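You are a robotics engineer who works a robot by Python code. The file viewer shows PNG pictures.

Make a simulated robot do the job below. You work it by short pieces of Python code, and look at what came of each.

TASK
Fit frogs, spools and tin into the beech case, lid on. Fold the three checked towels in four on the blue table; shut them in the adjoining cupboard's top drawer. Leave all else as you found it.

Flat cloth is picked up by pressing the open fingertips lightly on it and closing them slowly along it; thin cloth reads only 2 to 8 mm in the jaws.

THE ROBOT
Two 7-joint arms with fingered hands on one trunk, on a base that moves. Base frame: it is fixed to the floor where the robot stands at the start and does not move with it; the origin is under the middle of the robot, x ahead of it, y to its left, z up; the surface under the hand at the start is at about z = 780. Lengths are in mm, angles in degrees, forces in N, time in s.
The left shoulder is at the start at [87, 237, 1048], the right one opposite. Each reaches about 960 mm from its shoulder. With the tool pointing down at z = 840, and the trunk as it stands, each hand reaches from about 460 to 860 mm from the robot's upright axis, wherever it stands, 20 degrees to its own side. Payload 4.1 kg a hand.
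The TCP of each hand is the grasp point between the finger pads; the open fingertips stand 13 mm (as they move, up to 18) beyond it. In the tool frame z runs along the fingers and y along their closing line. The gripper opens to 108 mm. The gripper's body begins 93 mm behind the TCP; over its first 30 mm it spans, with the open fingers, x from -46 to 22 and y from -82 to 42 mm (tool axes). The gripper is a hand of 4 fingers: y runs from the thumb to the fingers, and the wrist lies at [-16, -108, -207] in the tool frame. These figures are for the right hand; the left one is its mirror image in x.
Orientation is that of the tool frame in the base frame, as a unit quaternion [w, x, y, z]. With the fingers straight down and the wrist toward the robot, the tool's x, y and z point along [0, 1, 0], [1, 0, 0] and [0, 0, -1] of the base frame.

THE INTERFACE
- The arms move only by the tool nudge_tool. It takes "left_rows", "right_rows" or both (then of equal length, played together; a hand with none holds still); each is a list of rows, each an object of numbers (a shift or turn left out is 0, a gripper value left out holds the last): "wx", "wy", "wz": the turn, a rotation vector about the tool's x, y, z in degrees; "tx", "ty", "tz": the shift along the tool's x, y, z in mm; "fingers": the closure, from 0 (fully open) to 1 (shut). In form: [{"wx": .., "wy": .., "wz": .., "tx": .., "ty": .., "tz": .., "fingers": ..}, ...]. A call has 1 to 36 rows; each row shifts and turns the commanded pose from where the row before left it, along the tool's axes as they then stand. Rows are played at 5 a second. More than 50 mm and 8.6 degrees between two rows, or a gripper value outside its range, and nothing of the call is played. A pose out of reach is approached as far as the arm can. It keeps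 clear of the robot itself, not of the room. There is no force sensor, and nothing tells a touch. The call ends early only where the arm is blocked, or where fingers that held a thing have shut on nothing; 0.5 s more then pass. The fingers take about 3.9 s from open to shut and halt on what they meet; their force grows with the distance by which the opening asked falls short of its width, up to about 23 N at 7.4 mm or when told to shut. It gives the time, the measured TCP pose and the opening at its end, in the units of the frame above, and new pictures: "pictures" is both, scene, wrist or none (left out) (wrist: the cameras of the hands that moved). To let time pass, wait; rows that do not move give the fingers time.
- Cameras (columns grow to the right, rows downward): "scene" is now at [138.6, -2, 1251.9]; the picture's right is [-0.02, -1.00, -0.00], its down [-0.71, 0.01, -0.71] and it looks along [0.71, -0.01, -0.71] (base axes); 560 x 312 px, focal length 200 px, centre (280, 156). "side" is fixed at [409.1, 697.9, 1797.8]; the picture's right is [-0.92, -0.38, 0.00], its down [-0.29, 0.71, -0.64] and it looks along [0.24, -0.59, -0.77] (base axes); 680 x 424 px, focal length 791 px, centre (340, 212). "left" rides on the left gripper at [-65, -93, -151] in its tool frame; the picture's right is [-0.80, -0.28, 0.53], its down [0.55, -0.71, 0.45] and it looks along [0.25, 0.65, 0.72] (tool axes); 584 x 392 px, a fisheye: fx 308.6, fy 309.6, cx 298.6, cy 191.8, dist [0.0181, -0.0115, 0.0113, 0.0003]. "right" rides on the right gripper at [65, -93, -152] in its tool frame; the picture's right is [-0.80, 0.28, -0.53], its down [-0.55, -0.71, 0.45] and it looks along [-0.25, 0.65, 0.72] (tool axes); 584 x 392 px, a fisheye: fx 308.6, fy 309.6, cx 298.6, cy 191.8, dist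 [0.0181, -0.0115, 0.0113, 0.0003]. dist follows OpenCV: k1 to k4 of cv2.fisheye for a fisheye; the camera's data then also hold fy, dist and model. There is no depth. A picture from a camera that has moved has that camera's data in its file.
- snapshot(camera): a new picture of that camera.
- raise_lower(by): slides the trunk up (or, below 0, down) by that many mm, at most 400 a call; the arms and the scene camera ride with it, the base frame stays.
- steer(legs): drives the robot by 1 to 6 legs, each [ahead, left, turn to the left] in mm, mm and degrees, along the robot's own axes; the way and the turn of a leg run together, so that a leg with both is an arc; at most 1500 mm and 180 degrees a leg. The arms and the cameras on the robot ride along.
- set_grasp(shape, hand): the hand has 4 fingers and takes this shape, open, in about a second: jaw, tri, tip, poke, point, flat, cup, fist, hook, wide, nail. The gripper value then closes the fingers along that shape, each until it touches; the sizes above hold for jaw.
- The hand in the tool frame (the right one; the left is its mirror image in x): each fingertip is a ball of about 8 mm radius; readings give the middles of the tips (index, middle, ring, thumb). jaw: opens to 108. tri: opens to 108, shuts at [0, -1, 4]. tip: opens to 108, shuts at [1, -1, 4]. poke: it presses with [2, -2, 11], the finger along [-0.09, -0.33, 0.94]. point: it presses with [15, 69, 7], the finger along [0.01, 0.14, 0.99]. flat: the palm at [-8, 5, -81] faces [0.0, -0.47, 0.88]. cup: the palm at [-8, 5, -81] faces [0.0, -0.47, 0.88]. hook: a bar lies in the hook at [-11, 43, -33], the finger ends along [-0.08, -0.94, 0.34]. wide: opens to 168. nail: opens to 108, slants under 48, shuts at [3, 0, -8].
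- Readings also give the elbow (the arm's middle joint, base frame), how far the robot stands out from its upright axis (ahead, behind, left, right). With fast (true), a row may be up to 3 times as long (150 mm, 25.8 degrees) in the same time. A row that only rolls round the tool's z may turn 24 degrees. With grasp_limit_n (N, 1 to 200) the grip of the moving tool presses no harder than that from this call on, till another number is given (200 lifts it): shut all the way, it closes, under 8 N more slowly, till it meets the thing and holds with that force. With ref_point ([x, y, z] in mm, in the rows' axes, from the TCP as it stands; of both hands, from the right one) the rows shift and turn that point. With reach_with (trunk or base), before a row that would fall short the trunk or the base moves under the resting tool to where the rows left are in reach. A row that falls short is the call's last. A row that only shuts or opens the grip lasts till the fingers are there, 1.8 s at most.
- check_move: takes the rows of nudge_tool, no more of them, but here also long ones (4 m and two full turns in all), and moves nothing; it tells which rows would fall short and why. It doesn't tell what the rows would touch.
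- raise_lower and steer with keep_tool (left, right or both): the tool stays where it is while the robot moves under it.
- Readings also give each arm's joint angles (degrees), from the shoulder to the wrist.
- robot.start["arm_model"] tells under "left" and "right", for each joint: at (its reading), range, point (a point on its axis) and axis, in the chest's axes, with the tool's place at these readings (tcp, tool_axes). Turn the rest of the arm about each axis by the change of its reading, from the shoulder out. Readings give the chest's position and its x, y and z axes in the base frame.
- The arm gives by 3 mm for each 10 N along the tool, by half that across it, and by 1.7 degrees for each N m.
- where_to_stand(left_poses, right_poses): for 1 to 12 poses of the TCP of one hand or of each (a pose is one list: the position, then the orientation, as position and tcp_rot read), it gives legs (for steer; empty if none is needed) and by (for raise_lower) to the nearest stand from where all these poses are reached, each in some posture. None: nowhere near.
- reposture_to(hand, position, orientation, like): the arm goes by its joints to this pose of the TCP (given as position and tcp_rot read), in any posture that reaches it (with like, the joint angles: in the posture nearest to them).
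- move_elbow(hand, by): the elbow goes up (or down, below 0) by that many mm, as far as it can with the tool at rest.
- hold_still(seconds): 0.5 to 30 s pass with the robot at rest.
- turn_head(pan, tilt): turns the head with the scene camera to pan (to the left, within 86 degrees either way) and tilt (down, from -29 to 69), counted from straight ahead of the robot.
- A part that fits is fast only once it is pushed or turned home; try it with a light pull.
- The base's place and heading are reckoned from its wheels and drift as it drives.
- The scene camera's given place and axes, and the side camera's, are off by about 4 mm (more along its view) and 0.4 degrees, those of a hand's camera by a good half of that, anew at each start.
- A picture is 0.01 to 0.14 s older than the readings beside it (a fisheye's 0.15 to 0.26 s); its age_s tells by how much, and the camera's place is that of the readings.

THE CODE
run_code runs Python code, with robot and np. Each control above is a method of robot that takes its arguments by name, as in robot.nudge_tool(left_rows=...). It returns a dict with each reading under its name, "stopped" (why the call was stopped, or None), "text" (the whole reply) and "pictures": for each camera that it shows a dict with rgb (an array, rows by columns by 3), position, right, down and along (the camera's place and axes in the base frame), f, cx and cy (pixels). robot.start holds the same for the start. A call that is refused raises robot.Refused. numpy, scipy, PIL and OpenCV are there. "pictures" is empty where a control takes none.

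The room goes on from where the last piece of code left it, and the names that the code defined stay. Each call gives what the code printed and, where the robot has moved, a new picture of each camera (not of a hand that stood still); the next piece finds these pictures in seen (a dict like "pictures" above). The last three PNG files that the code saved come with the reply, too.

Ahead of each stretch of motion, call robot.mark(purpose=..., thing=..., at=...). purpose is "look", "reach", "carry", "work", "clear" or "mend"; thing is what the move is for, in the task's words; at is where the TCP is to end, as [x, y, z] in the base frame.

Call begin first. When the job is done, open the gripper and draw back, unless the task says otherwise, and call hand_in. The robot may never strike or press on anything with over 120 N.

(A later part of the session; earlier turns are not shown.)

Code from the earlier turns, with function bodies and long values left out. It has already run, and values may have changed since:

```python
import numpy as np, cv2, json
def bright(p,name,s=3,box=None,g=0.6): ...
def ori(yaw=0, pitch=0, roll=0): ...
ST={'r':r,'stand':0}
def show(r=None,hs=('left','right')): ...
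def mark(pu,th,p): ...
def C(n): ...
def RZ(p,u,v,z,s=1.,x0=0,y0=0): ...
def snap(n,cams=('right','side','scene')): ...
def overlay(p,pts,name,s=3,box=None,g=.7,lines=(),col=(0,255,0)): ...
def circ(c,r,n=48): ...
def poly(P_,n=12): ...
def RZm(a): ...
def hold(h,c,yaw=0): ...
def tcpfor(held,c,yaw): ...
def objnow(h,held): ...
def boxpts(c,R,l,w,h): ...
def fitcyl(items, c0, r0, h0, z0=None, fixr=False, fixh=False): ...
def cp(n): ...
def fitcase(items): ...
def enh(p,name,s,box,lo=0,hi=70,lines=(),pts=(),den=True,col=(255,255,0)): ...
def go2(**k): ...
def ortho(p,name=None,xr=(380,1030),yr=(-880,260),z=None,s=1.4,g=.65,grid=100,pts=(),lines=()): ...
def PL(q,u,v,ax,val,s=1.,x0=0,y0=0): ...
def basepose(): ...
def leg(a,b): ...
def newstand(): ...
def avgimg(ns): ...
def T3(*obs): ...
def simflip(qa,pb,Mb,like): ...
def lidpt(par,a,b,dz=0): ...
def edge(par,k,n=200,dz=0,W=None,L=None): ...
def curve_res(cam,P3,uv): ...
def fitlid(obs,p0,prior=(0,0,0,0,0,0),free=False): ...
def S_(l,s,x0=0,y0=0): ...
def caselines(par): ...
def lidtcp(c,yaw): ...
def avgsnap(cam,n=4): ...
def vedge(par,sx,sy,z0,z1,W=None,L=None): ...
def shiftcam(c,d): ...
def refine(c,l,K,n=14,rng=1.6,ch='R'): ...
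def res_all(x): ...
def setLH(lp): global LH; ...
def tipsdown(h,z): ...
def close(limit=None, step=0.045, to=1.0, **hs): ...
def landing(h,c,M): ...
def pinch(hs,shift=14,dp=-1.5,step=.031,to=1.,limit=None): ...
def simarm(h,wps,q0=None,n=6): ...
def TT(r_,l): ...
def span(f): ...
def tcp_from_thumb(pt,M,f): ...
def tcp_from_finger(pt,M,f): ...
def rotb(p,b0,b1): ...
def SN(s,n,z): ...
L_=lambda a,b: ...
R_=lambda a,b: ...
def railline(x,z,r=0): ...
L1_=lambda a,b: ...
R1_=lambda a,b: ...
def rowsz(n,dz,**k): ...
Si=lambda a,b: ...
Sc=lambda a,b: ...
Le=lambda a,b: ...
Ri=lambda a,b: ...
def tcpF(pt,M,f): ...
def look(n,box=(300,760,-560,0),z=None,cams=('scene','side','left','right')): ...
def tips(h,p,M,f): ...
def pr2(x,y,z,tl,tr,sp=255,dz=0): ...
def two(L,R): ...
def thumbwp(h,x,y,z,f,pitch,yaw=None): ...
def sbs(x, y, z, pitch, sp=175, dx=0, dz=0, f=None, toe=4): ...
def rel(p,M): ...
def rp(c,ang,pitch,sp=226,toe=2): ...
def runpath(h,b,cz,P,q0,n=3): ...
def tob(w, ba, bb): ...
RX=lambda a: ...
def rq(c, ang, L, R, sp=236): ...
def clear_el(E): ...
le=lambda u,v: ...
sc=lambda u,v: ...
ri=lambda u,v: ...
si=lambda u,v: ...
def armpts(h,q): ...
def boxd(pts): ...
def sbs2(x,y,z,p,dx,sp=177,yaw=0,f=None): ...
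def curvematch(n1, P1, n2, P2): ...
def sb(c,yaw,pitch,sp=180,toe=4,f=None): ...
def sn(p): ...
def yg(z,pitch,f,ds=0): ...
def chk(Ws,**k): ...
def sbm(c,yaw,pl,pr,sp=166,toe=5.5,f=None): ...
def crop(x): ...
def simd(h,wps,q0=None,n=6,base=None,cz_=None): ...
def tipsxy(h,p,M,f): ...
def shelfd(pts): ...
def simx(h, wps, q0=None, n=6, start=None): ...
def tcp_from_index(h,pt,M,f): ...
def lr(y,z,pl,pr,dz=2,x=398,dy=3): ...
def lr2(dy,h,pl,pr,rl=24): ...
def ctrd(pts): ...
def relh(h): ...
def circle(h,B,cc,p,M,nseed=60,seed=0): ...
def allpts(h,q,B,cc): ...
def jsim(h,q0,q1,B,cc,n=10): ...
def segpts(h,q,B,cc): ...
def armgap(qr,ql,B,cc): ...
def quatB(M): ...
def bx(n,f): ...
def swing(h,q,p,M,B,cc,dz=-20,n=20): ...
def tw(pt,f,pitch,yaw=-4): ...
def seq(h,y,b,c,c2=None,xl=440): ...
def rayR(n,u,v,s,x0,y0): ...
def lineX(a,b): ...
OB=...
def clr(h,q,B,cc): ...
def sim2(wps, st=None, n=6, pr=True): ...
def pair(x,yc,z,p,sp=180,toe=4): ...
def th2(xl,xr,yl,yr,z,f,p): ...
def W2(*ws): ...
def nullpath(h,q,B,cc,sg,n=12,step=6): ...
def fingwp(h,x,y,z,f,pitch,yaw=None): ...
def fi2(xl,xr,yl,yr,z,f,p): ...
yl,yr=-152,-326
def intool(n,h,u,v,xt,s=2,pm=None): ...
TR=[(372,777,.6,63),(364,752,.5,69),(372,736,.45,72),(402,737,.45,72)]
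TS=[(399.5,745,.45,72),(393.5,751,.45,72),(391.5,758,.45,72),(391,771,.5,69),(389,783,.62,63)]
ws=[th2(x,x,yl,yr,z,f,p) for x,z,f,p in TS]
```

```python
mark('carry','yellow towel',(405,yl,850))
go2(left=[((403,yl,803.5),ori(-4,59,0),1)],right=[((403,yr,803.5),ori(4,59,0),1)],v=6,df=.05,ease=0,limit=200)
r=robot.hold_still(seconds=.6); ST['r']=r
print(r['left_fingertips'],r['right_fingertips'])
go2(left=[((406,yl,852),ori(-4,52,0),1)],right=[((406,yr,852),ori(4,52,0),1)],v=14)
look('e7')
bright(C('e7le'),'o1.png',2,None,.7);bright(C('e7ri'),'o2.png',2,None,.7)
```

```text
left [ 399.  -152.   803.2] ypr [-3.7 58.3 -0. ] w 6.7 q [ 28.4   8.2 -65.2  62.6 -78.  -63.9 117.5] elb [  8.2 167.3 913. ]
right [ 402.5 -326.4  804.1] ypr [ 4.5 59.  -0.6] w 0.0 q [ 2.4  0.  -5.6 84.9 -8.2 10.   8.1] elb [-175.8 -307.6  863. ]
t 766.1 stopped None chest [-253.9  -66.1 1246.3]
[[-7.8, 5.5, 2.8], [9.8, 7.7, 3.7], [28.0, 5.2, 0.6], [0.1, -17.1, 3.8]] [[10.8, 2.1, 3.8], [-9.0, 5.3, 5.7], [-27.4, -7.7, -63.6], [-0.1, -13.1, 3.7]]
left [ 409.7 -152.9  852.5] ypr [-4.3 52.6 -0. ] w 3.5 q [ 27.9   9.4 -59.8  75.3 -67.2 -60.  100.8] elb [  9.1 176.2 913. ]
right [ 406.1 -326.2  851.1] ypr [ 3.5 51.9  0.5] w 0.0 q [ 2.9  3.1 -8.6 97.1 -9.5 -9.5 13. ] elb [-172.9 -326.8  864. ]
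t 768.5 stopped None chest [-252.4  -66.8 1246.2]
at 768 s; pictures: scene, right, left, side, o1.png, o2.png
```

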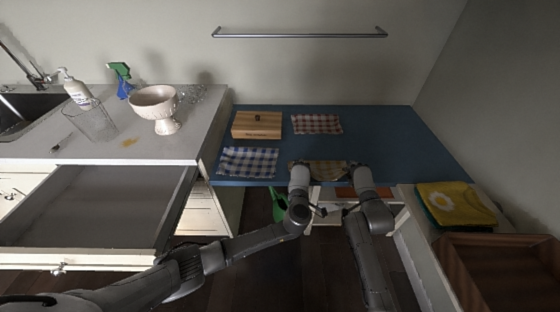

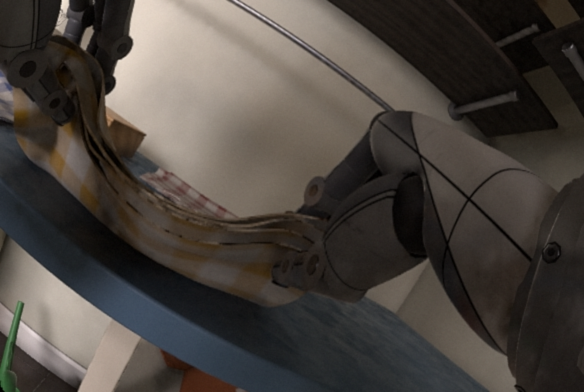

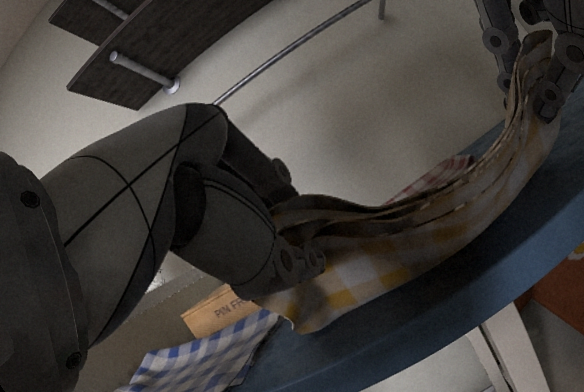

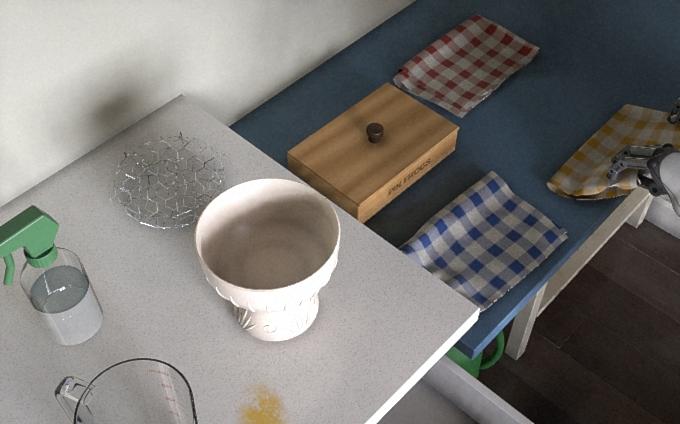

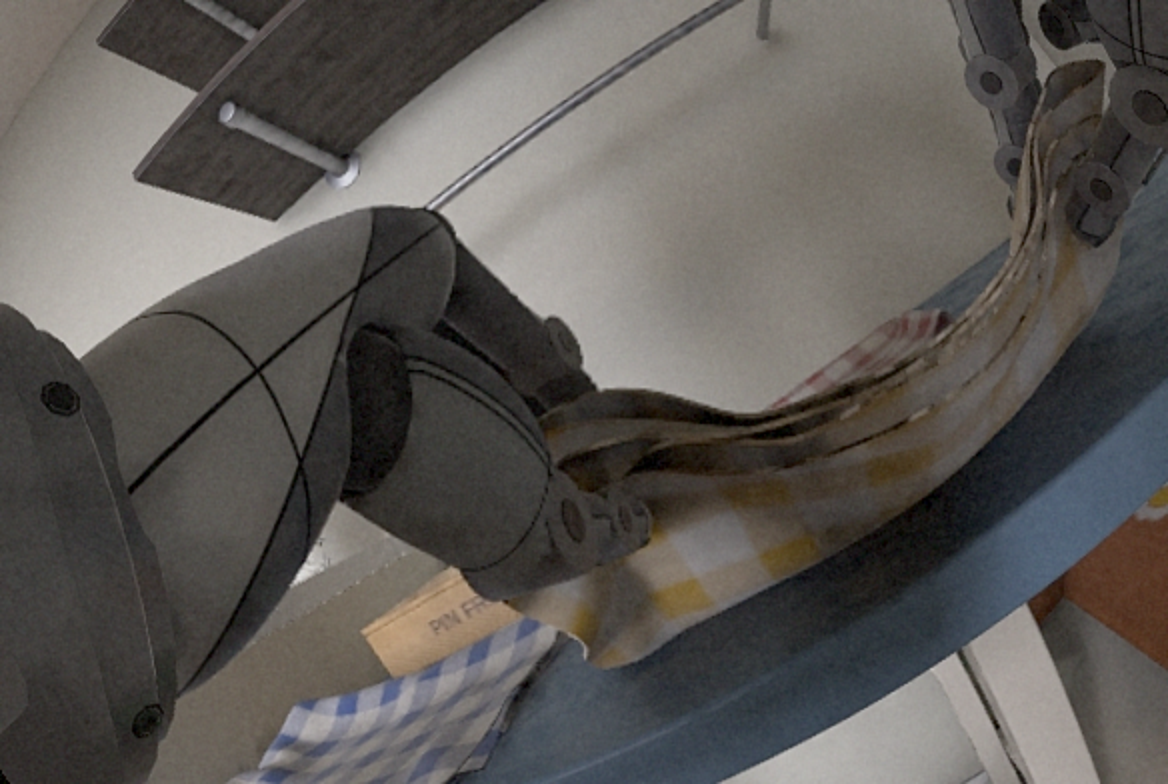

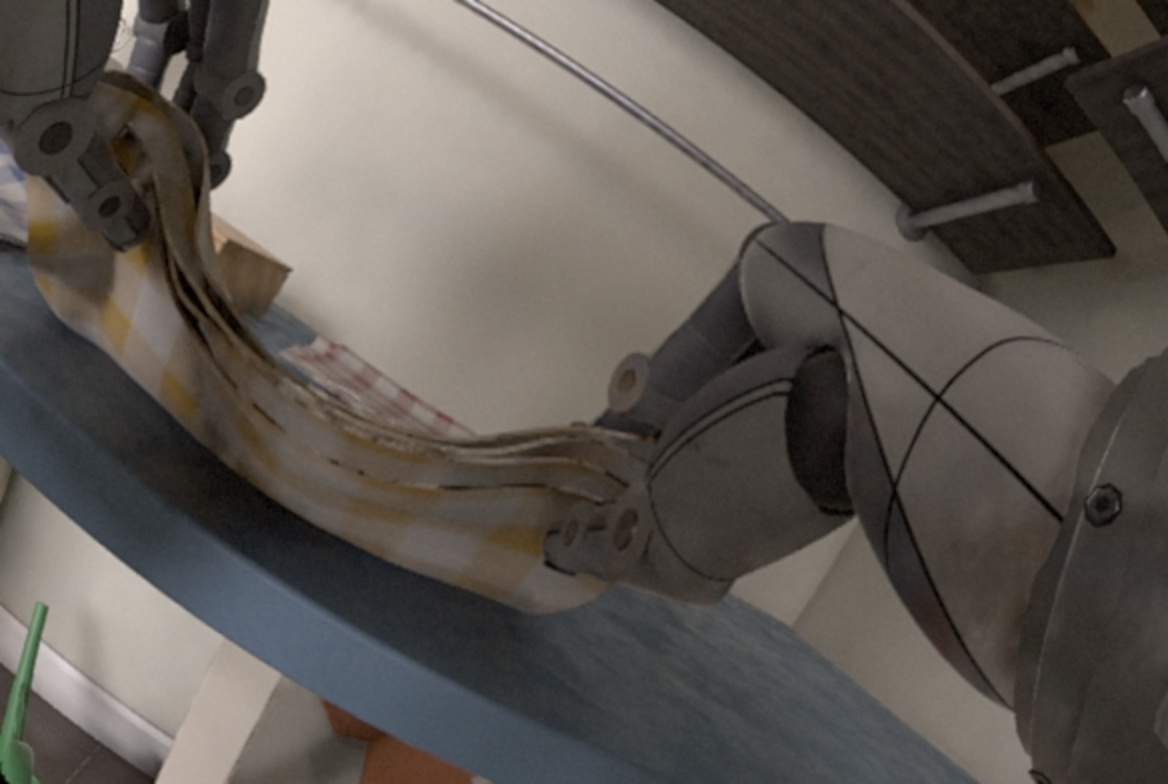

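```python
mark('carry','yellow towel',(345,yl,1015))
r=robot.raise_lower(by=135); ST['r']=r; show()
W=pair(345,(yl+yr)/2,1015,28,sp=174)
s=sim2([(None,None,*W)])
go2(left=[(*W[0],1)],right=[(*W[1],1)],v=20,w=6)
look('e8')
bright(C('e8le'),'o1.png',2,None,.7);bright(C('e8sc'),'o2.png',5,(220,130,420,290),.7)
```

```text
left [ 410.3 -152.6  987. ] ypr [-4.3 52.6 -0. ] w 0.0 q [ 27.8   9.6 -60.1  75.6 -67.2 -60.3 100.8] elb [   8.8  177.2 1048. ]
right [ 406.6 -326.1  986. ] ypr [ 3.5 51.9  0.5] w 0.0 q [  2.6   3.6  -9.1  96.9 -12.6  -9.   16.6] elb [-175.1 -329.7  998. ]
t 770.7 stopped None chest [-249.3  -67.  1381.1]
[-254.  -67.   -4.] 1381 gap 16
   l [ 345 -152 1015] q[ 24   6 -56  99 -35 -76  66] e0 el[   8  158 1038] sw419 (139, 'front', 4)
   r [ 345 -326 1015] q[  3  15 -17 118  -3 -53  20] e0 el[-152 -401 1012] sw370 (154, 'box', 4)
left [ 344.4 -151.5 1015.7] ypr [-4.2 27.8  0.2] w 0.0 q [ 26.3   7.4 -57.7  99.9 -34.2 -78.2  67.6] elb [  -1.9  165.7 1042. ]
right [ 344.7 -326.5 1015.4] ypr [ 4.7 28.  -0.4] w 0.0 q [  4.2  17.  -18.4 118.9  -3.7 -53.5  22.1] elb [-170.6 -413.4 1014. ]
t 773.0 stopped None chest [-249.6  -67.4 1381.5]
at 773 s; pictures: scene, right, left, side, o1.png, o2.png
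```

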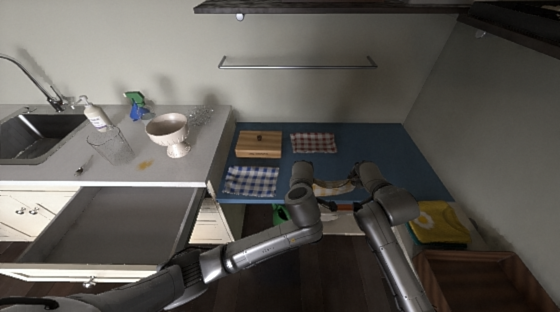

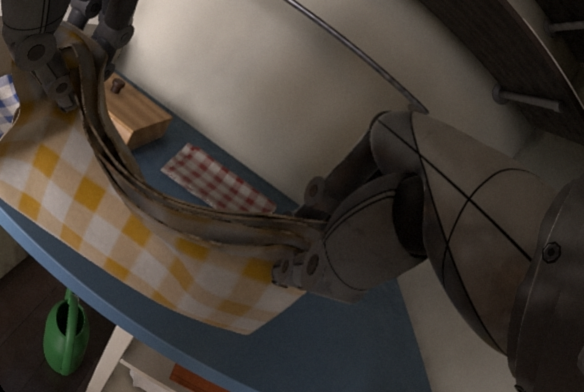

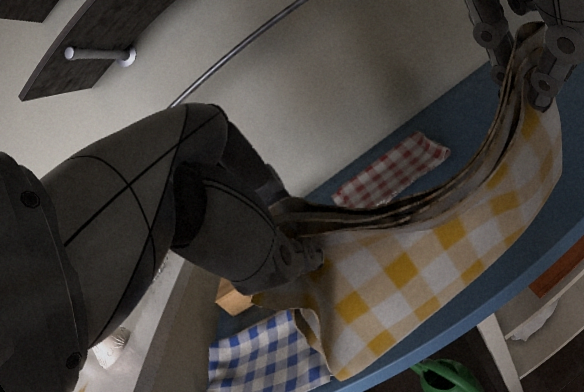

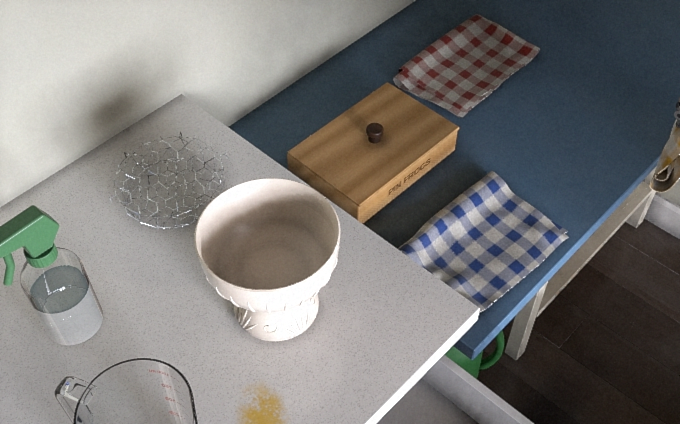

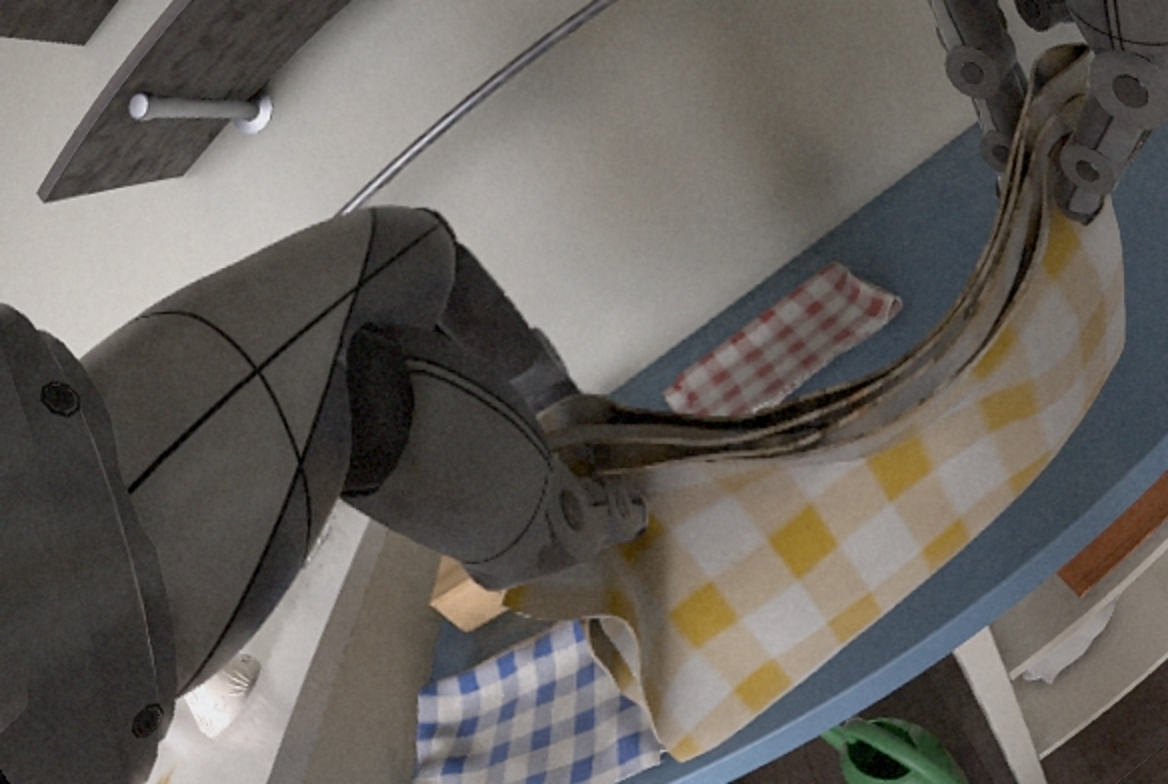

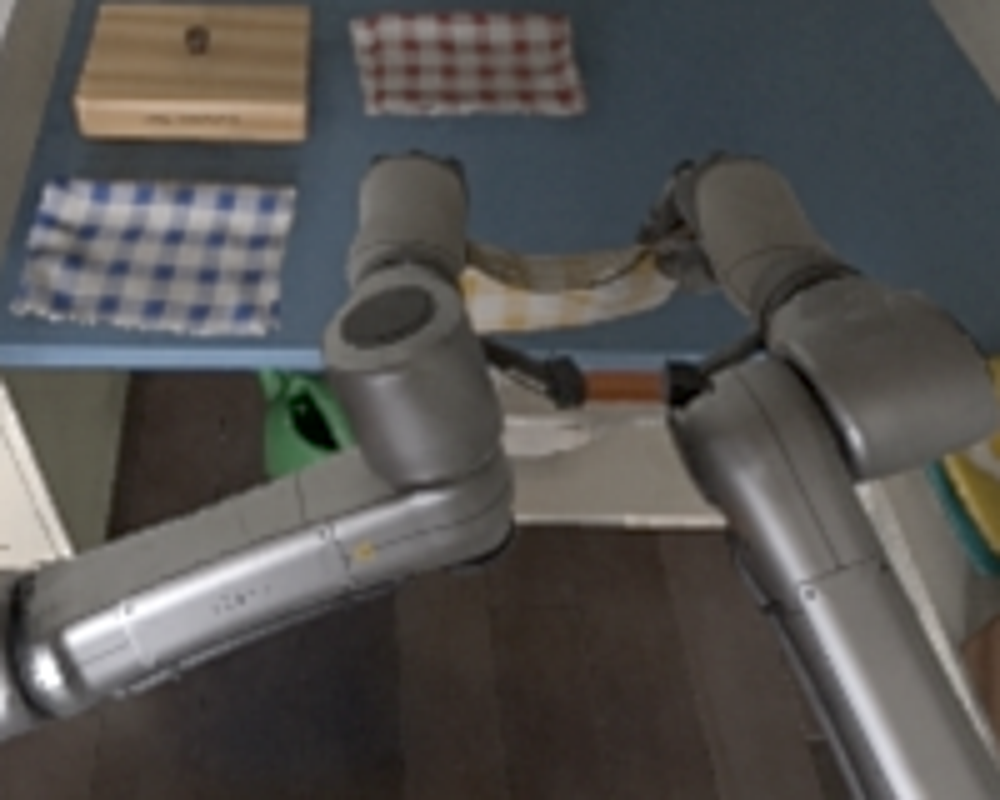

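```python
print(T3(('e8le',683,757,2,0,0),('e8si',660,191,1,0,0)), T3(('e8le',1122,350,2,0,0),('e8ri',248,335,1,0,0)))
BD=(-285,722,-3.6)
s=sim2([(BD,None,None,None)],n=12)
mark('carry','yellow towel',(314,637,1015))
r=robot.steer(legs=[leg(basepose(),np.array(BD))]);ST['r']=r;newstand(); show(); print(basepose())
look('e9')
bright(C('e9le'),'o1.png',2,None,.7);bright(C('e9sc'),'o2.png',4,(170,120,450,312),.7);bright(C('e9ri'),'o3.png',2,None,.7)
```

```text
(array([ 334.3, -104.9,  900. ]), [0.5, 0.5]) (array([ 356. , -349.7,  922.1]), [1.4, 1.4])
[-285.  722.   -4.] 1382 gap 17
   l [ 318  638 1031] q[ 26   7 -58 100 -34 -78  68] e0 el[  -8  953 1046] sw415 (106, 'front', 8)
   r [ 319  464 1032] q[  4  17 -18 119  -4 -54  22] e0 el[-175  374 1016] sw365 (146, 'front', 8)
left [ 315.5  647.9 1016. ] ypr [-3.8 27.8  0.2] w 0.0 q [ 26.3   7.4 -57.7  99.9 -34.2 -78.2  67.6] elb [ -31.8  963.3 1042. ]
right [ 316.8  473.2 1015.6] ypr [ 5.  28.1 -0.4] w 0.0 q [  4.2  17.  -18.4 118.9  -3.6 -53.5  22. ] elb [-197.3  384.3 1014. ]
t 778.0 stopped None chest [-279.1  728.8 1381.4]
[-284.1  729.1   -3.6]
at 778 s; pictures: scene, right, left, side, o1.png, o2.png, o3.png
```

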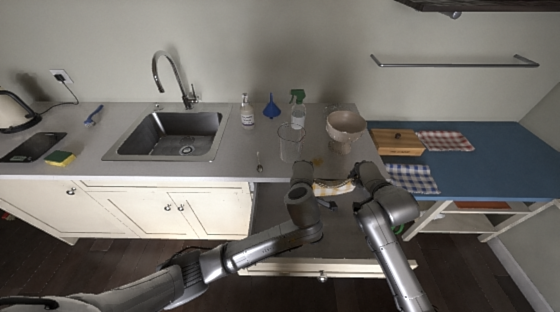

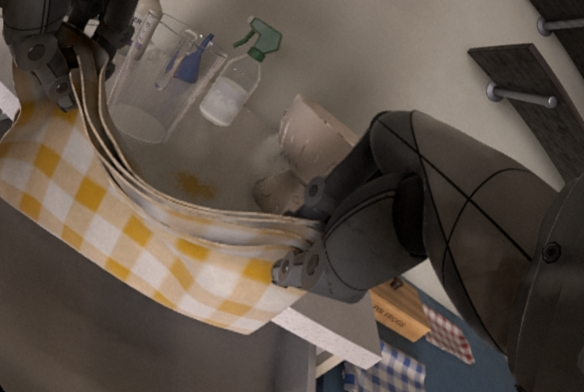

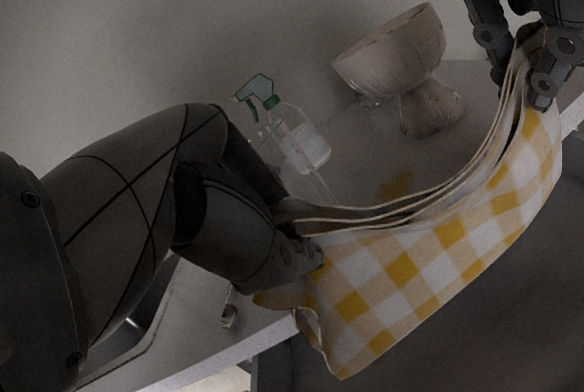

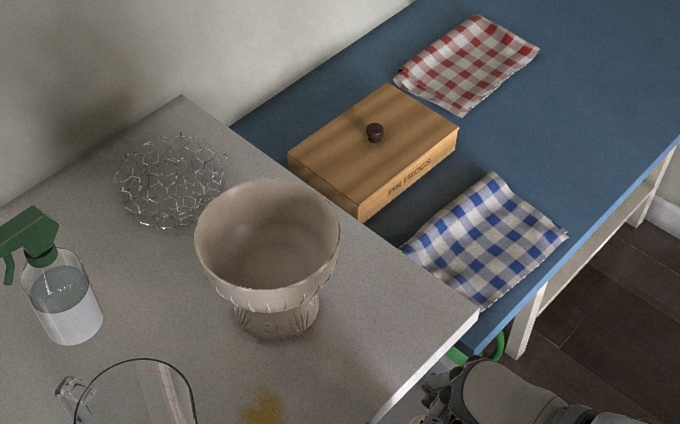

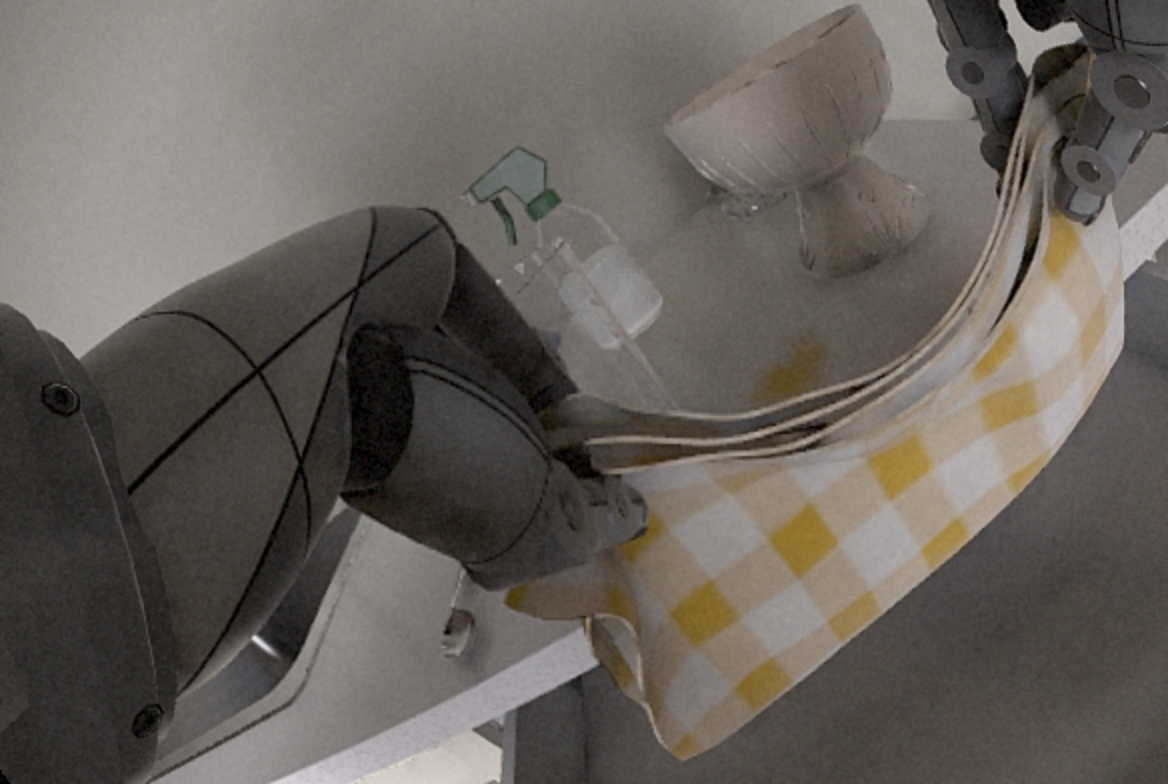

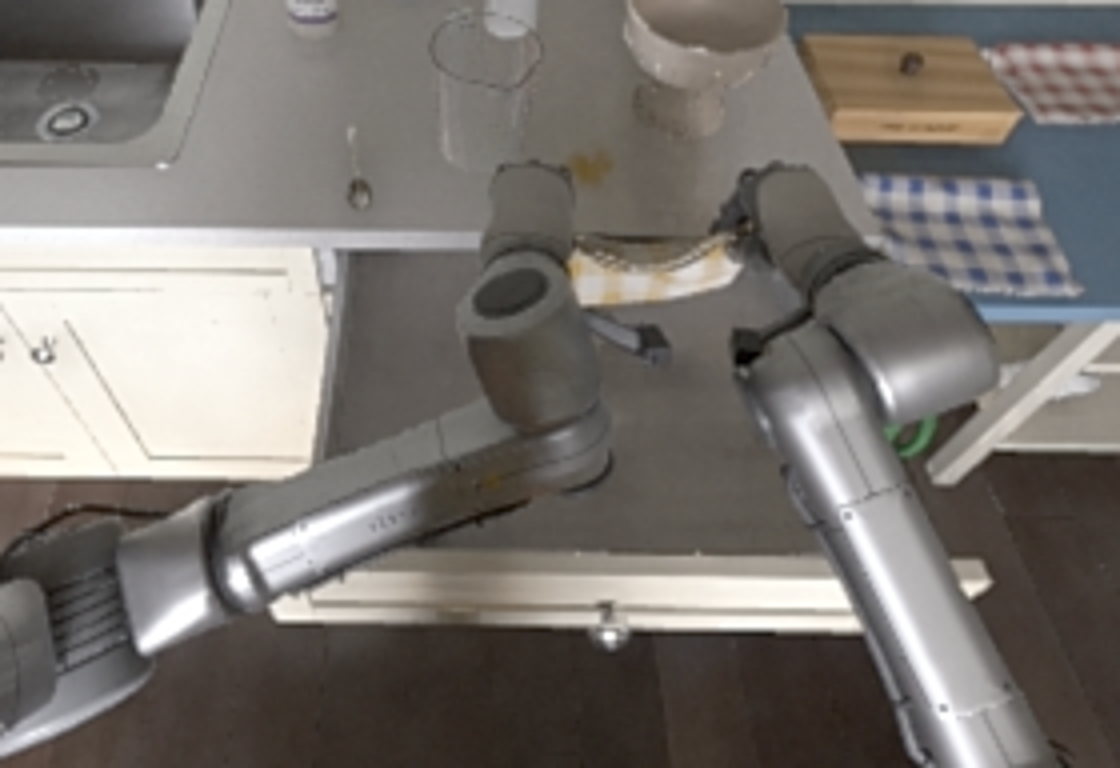

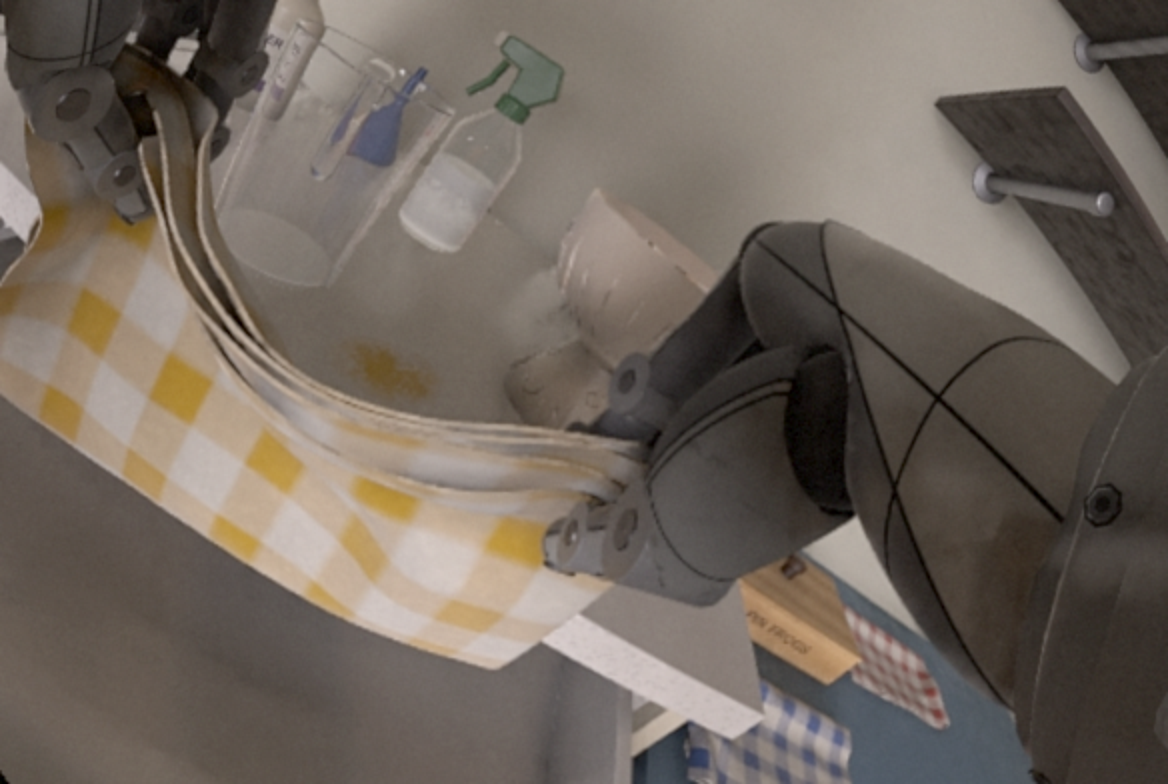

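```python
for uv in ((450,547),(800,554),(982,560),(992,583),(270,600)): print('front',RZ(C('e9sc'),*uv,880,4,170,120))
for uv in ((100,227),(400,232)): print('ctr',RZ(C('e9sc'),*uv,911,4,170,120))
print('ctr corner',RZ(C('e9ri'),762,715,911,2))
bright(C('e9le'),'o1.png',8,(230,320,330,392),.5);bright(C('e9ri'),'o2.png',8,(240,300,350,392),.5)
print('knob',PL(C('e9sc'),610+680,637+480,2,808,4))
```

```text
front [ 91.1 723.2 880. ]
front [ 92.1 434.6 880. ]
front [ 90.8 286.9 880. ]
front [ 73.6 286.7 880. ]
front [ 48.3 865.8 880. ]
ctr [ 397.6 1106.4  911. ]
ctr [397.5 781.5 911. ]
ctr corner [400.8 269.5 911. ]
knob [ 45.6 585.9 808. ]
at 778 s; pictures: o1.png, o2.png
```

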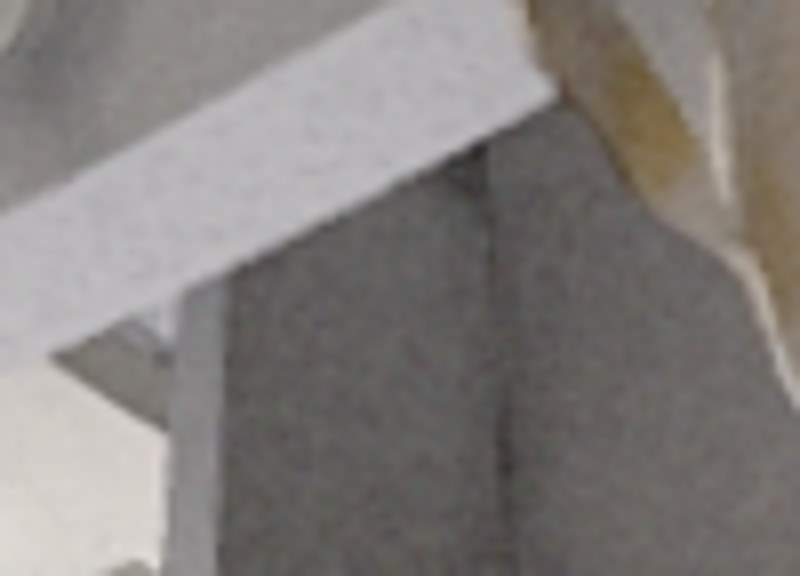

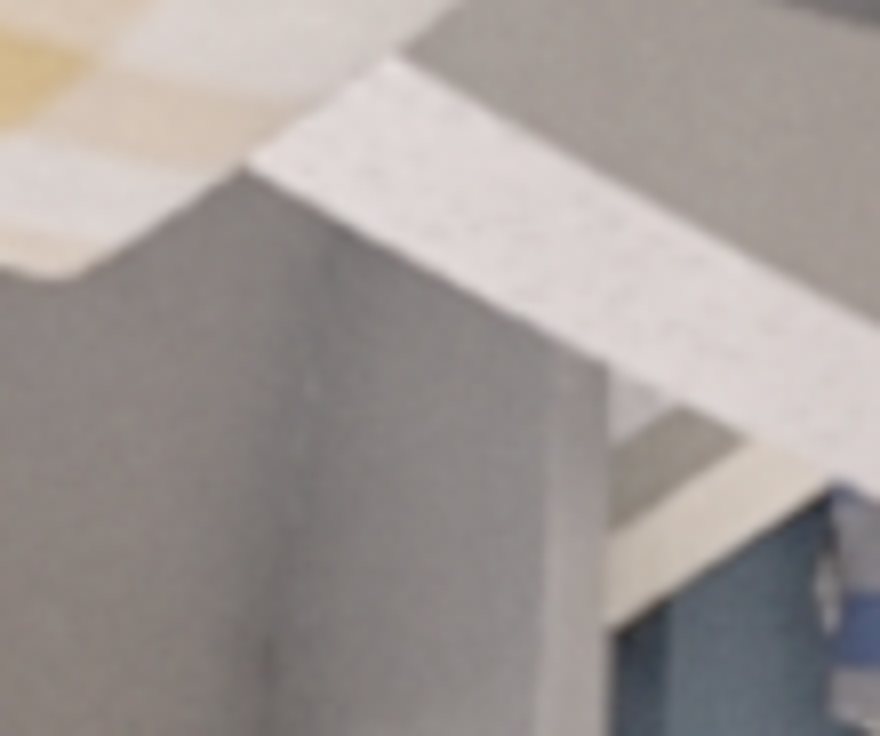

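```python
for z in (845,850,855): print('top',z,RZ(C('e9le'),222,420,z,8,230,320),RZ(C('e9ri'),545,550,z,8,240,300))
for z in (760,765,770,775): print('floor',z,RZ(C('e9le'),500,420,z,8,230,320),RZ(C('e9ri'),285,550,z,8,240,300))
OB['front']=[72,92,287,880,735,880]
yc=560.5
LAY=[(338,935,26),(336,892,26),(318,850,24),(285,818,20),(255,800,17)]
s=sim2([(None,None,*pair(x,yc,z,p,sp=174.5)) for x,z,p in LAY])
```

```text
top 845 [407.  843.2 845. ] [394.3 330.9 845. ]
top 850 [402.2 838.4 850. ] [389.7 334.7 850. ]
top 855 [397.5 833.6 855. ] [385.2 338.4 855. ]
floor 760 [454.7 848.4 760. ] [441.3 327.5 760. ]
floor 765 [450.5 844.7 765. ] [437.2 330.4 765. ]
floor 770 [446.2 841.  770. ] [433.1 333.3 770. ]
floor 775 [441.9 837.3 775. ] [429.  336.2 775. ]
[-284.  729.   -4.] 1381 gap 16
   l [338 648 935] q[ 25   8 -59  86 -35 -67  76] e0 el[ -17  964 1041] sw464 (79, 'front', 8)
   r [338 473 935] q[  4  13 -19 104  -6 -42  22] e0 el[-177  405 1010] sw423 (113, 'front', 12)
[-284.  729.   -4.] 1381 gap 16
   l [336 648 892] q[ 24   7 -60  79 -38 -62  82] e0 el[ -24  962 1037] sw484 (65, 'front', 8)
   r [336 473 892] q[  2  11 -18  97  -7 -35  21] e0 el[-186  418 1006] sw445 (85, 'front', 13)
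[-284.  729.   -4.] 1381 gap 15
   l [318 648 850] q[ 22   7 -62  74 -40 -60  86] e0 el[ -38  959 1031] sw497 (57, 'front', 8)
   r [318 473 850] q[  0  10 -18  93  -8 -31  21] e0 el[-200  426 1004] sw458 (61, 'front', 14)
[-284.  729.   -4.] 1381 gap 14
   l [285 648 818] q[ 19   6 -63  74 -39 -60  86] e0 el[ -57  959 1023] sw499 (44, 'front', 20)
   r [285 473 818] q[ -3  10 -19  93  -8 -32  21] e0 el[-221  426 1003] sw458 (44, 'front', 20)
[-284.  729.   -4.] 1381 gap 13
   l [255 648 800] q[ 16   6 -64  75 -38 -61  85] e0 el[ -74  961 1017] sw496 (20, 'front', 20)
   r [255 473 800] q[ -6  11 -20  94  -8 -33  21] e0 el[-242  424 1003] sw453 (20, 'front', 20)
at 778 s; pictures: none, as the robot has not moved
```

```python
LAY=[(345,935,27),(346,888,26),(312,858,23),(272,828,18),(245,803,14)]
s=sim2([(None,None,*pair(x,yc,z,p,sp=174.5)) for x,z,p in LAY[-2:]])
mark('carry','yellow towel',(245,648,803))
ws=[pair(x,yc,z,p,sp=174.5) for x,z,p in LAY]
go2(left=[(*w[0],1) for w in ws],right=[(*w[1],1) for w in ws],v=[24,18,14,14,12],blend=14)
look('f0')
bright(C('f0le'),'o1.png',2,None,.7);bright(C('f0sc'),'o2.png',6,(250,160,420,290),.7);bright(C('f0ri'),'o3.png',2,None,.7)
```

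```text
[-284.  729.   -4.] 1381 gap 14
   l [272 648 828] q[ 18   6 -63  78 -36 -63  83] e0 el[ -62  963 1022] sw487 (50, 'front', 20)
   r [272 473 828] q[ -4  12 -20  97  -7 -37  21] e0 el[-229  418 1004] sw445 (50, 'front', 20)
[-284.  729.   -4.] 1381 gap 13
   l [245 648 803] q[ 16   6 -64  78 -34 -64  82] e0 el[ -76  962 1017] sw489 (27, 'front', 20)
   r [245 473 803] q[ -6  12 -21  97  -6 -38  21] e0 el[-243  417 1004] sw446 (27, 'front', 20)
left [245.2 647.6 803.3] ypr [-3.9 14.1 -0.1] w 0.0 q [ 16.2   5.5 -62.9  78.6 -35.5 -63.4  80.9] elb [ -99.4  961.7 1015. ]
right [244.3 473.  803.8] ypr [ 3.8 13.8  0. ] w 0.0 q [ -4.9  14.6 -22.9  98.1  -8.  -38.8  25.1] elb [-261.3  404.3 1005. ]
t 782.3 stopped None chest [-280.   729.  1381.7]
at 782 s; pictures: scene, right, left, side, o1.png, o2.png, o3.png
```

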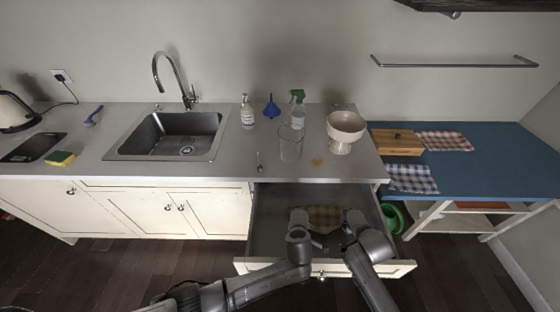

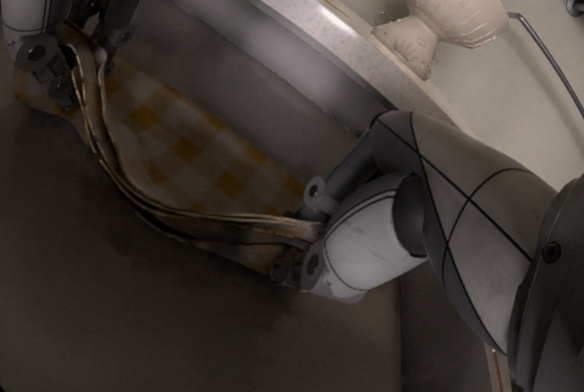

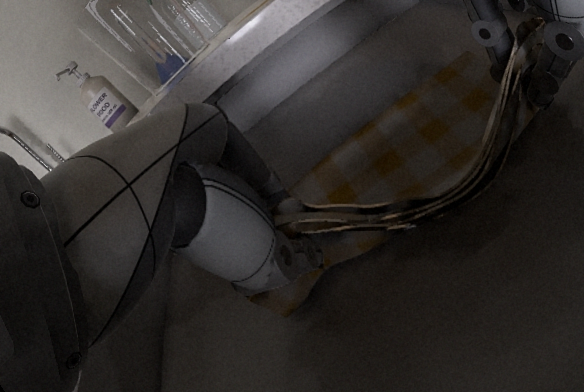

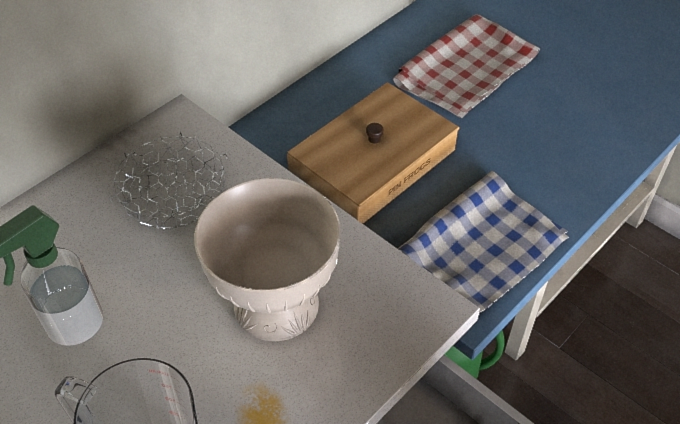

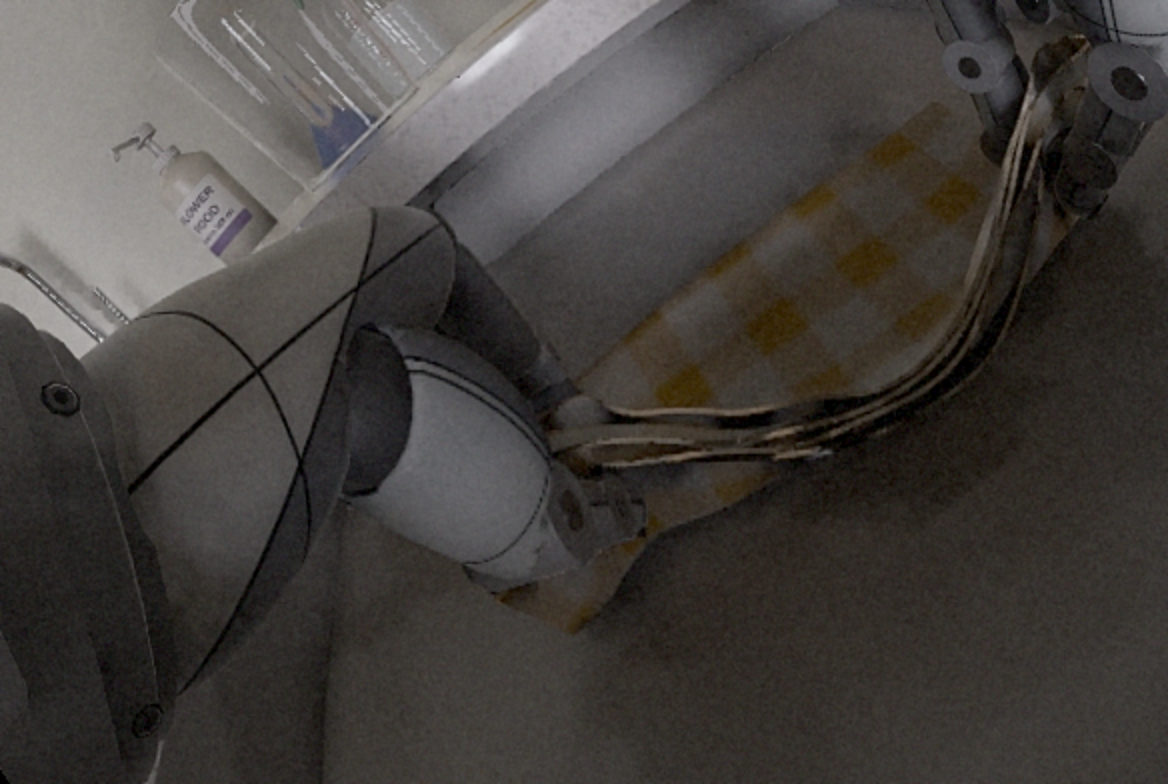

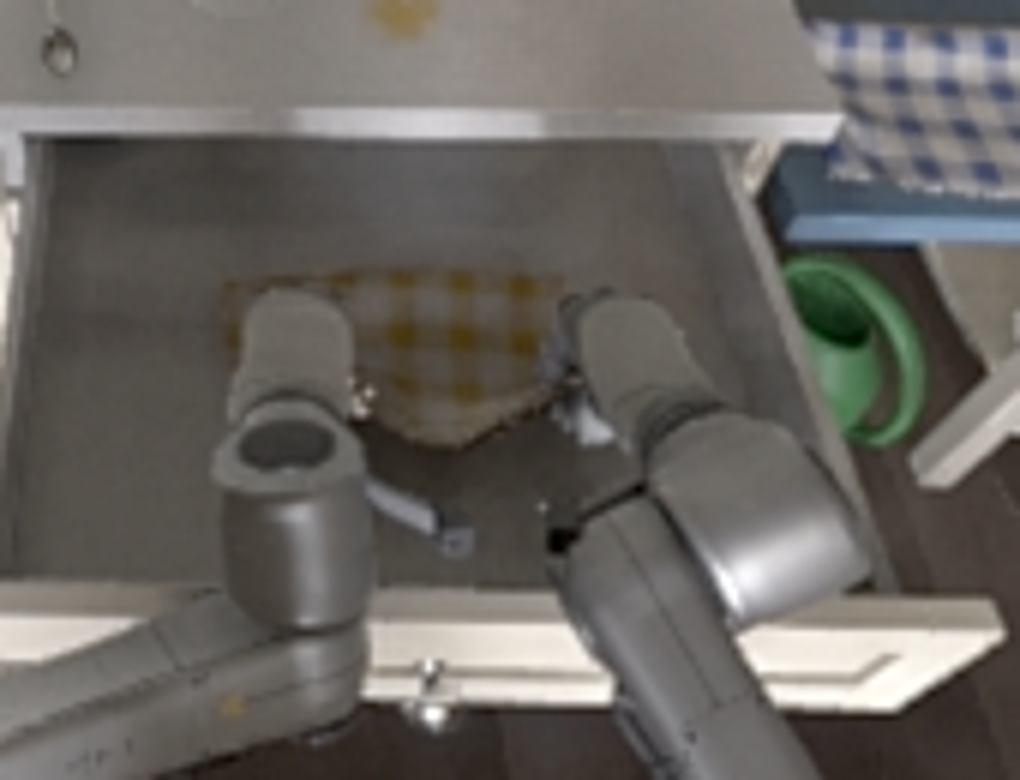

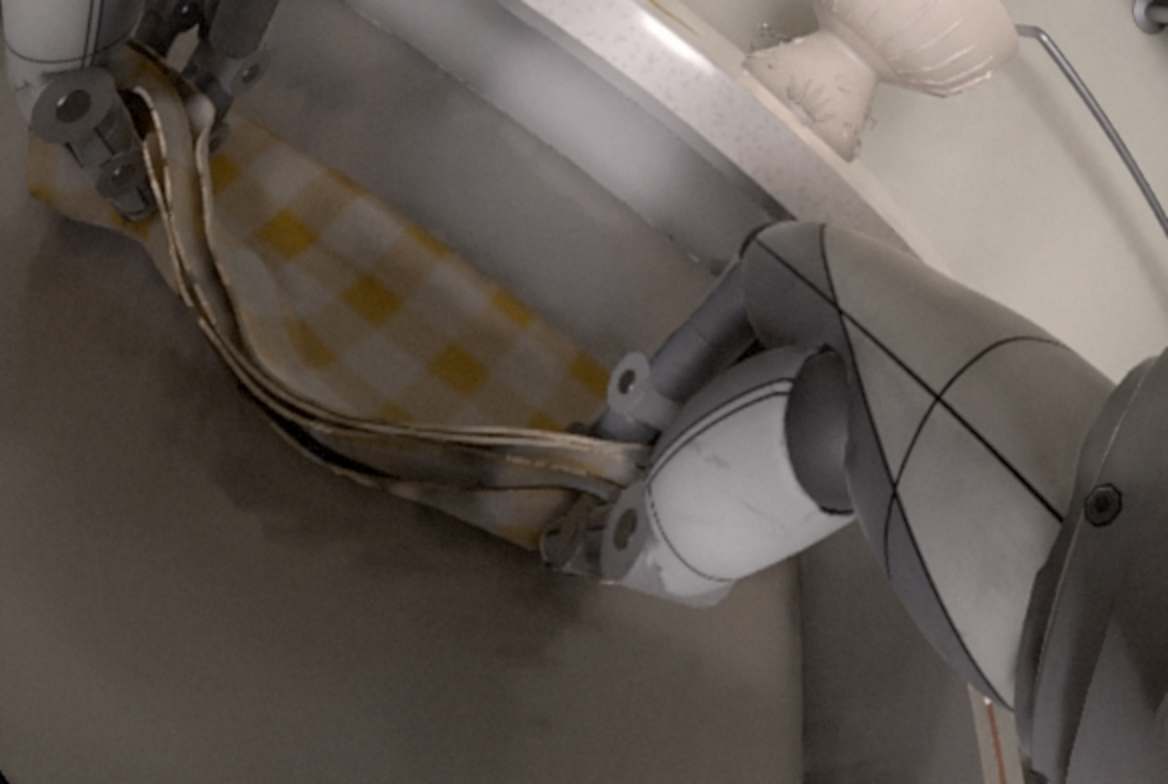

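```python
REL=[(245,803,14,.55),(240,806,14,.1),(221,816,14,.05),(220,865,16,.1),(262,945,26,.25)]
s=sim2([(None,None,*pair(x,yc,z,p,sp=175)) for x,z,p,f in REL[2:]])
mark('clear','yellow towel',(262,648,945))
ws=[(pair(x,yc,z,p,sp=175),f) for x,z,p,f in REL]
go2(left=[(*w[0],f) for w,f in ws],right=[(*w[1],f) for w,f in ws],v=[8,8,10,16,28],df=.055,blend=10)
look('f1')
bright(C('f1le'),'o1.png',2,None,.6);bright(C('f1sc'),'o2.png',6,(250,160,420,290),.7);bright(C('f1ri'),'o3.png',2,None,.6)
```

```text
[-285.  729.   -4.] 1382 gap 13
   l [221 648 816] q[ 13   6 -64  83 -36 -66  79] e0 el[ -96  966 1011] sw473 (27, 'front', 20)
   r [221 473 816] q[ -9  15 -24 102  -8 -40  25] e0 el[-266  399 1010] sw426 (28, 'front', 20)
[-285.  729.   -4.] 1382 gap 14
   l [220 648 865] q[ 13   7 -64  91 -36 -72  75] e0 el[ -96  970 1012] sw445 (31, 'front', 21)
   r [220 473 865] q[ -9  17 -24 110  -8 -45  25] e0 el[-271  388 1013] sw395 (31, 'front', 21)
[-285.  729.   -4.] 1382 gap 16
   l [262 648 945] q[ 17   8 -62  96 -41 -74  74] e0 el[ -67  972 1020] sw424 (66, 'front', 21)
   r [262 473 945] q[ -6  17 -22 116  -9 -44  25] e0 el[-249  387 1012] sw374 (66, 'front', 21)
left [261.8 649.  944.4] ypr [-3.7 26.  -0. ] w 81.3 q [ 17.7   7.5 -61.8  97.  -41.2 -74.   73.1] elb [ -86.9  973.8 1018. ]
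right [261.9 473.2 945. ] ypr [ 4.1 26.2 -0.1] w 84.5 q [ -5.8  16.7 -21.1 116.7  -9.5 -44.1  25. ] elb [-267.8  390.1 1008. ]
t 793.0 stopped None chest [-280.   728.9 1381.1]
at 793 s; pictures: scene, right, left, side, o1.png, o2.png, o3.png
```

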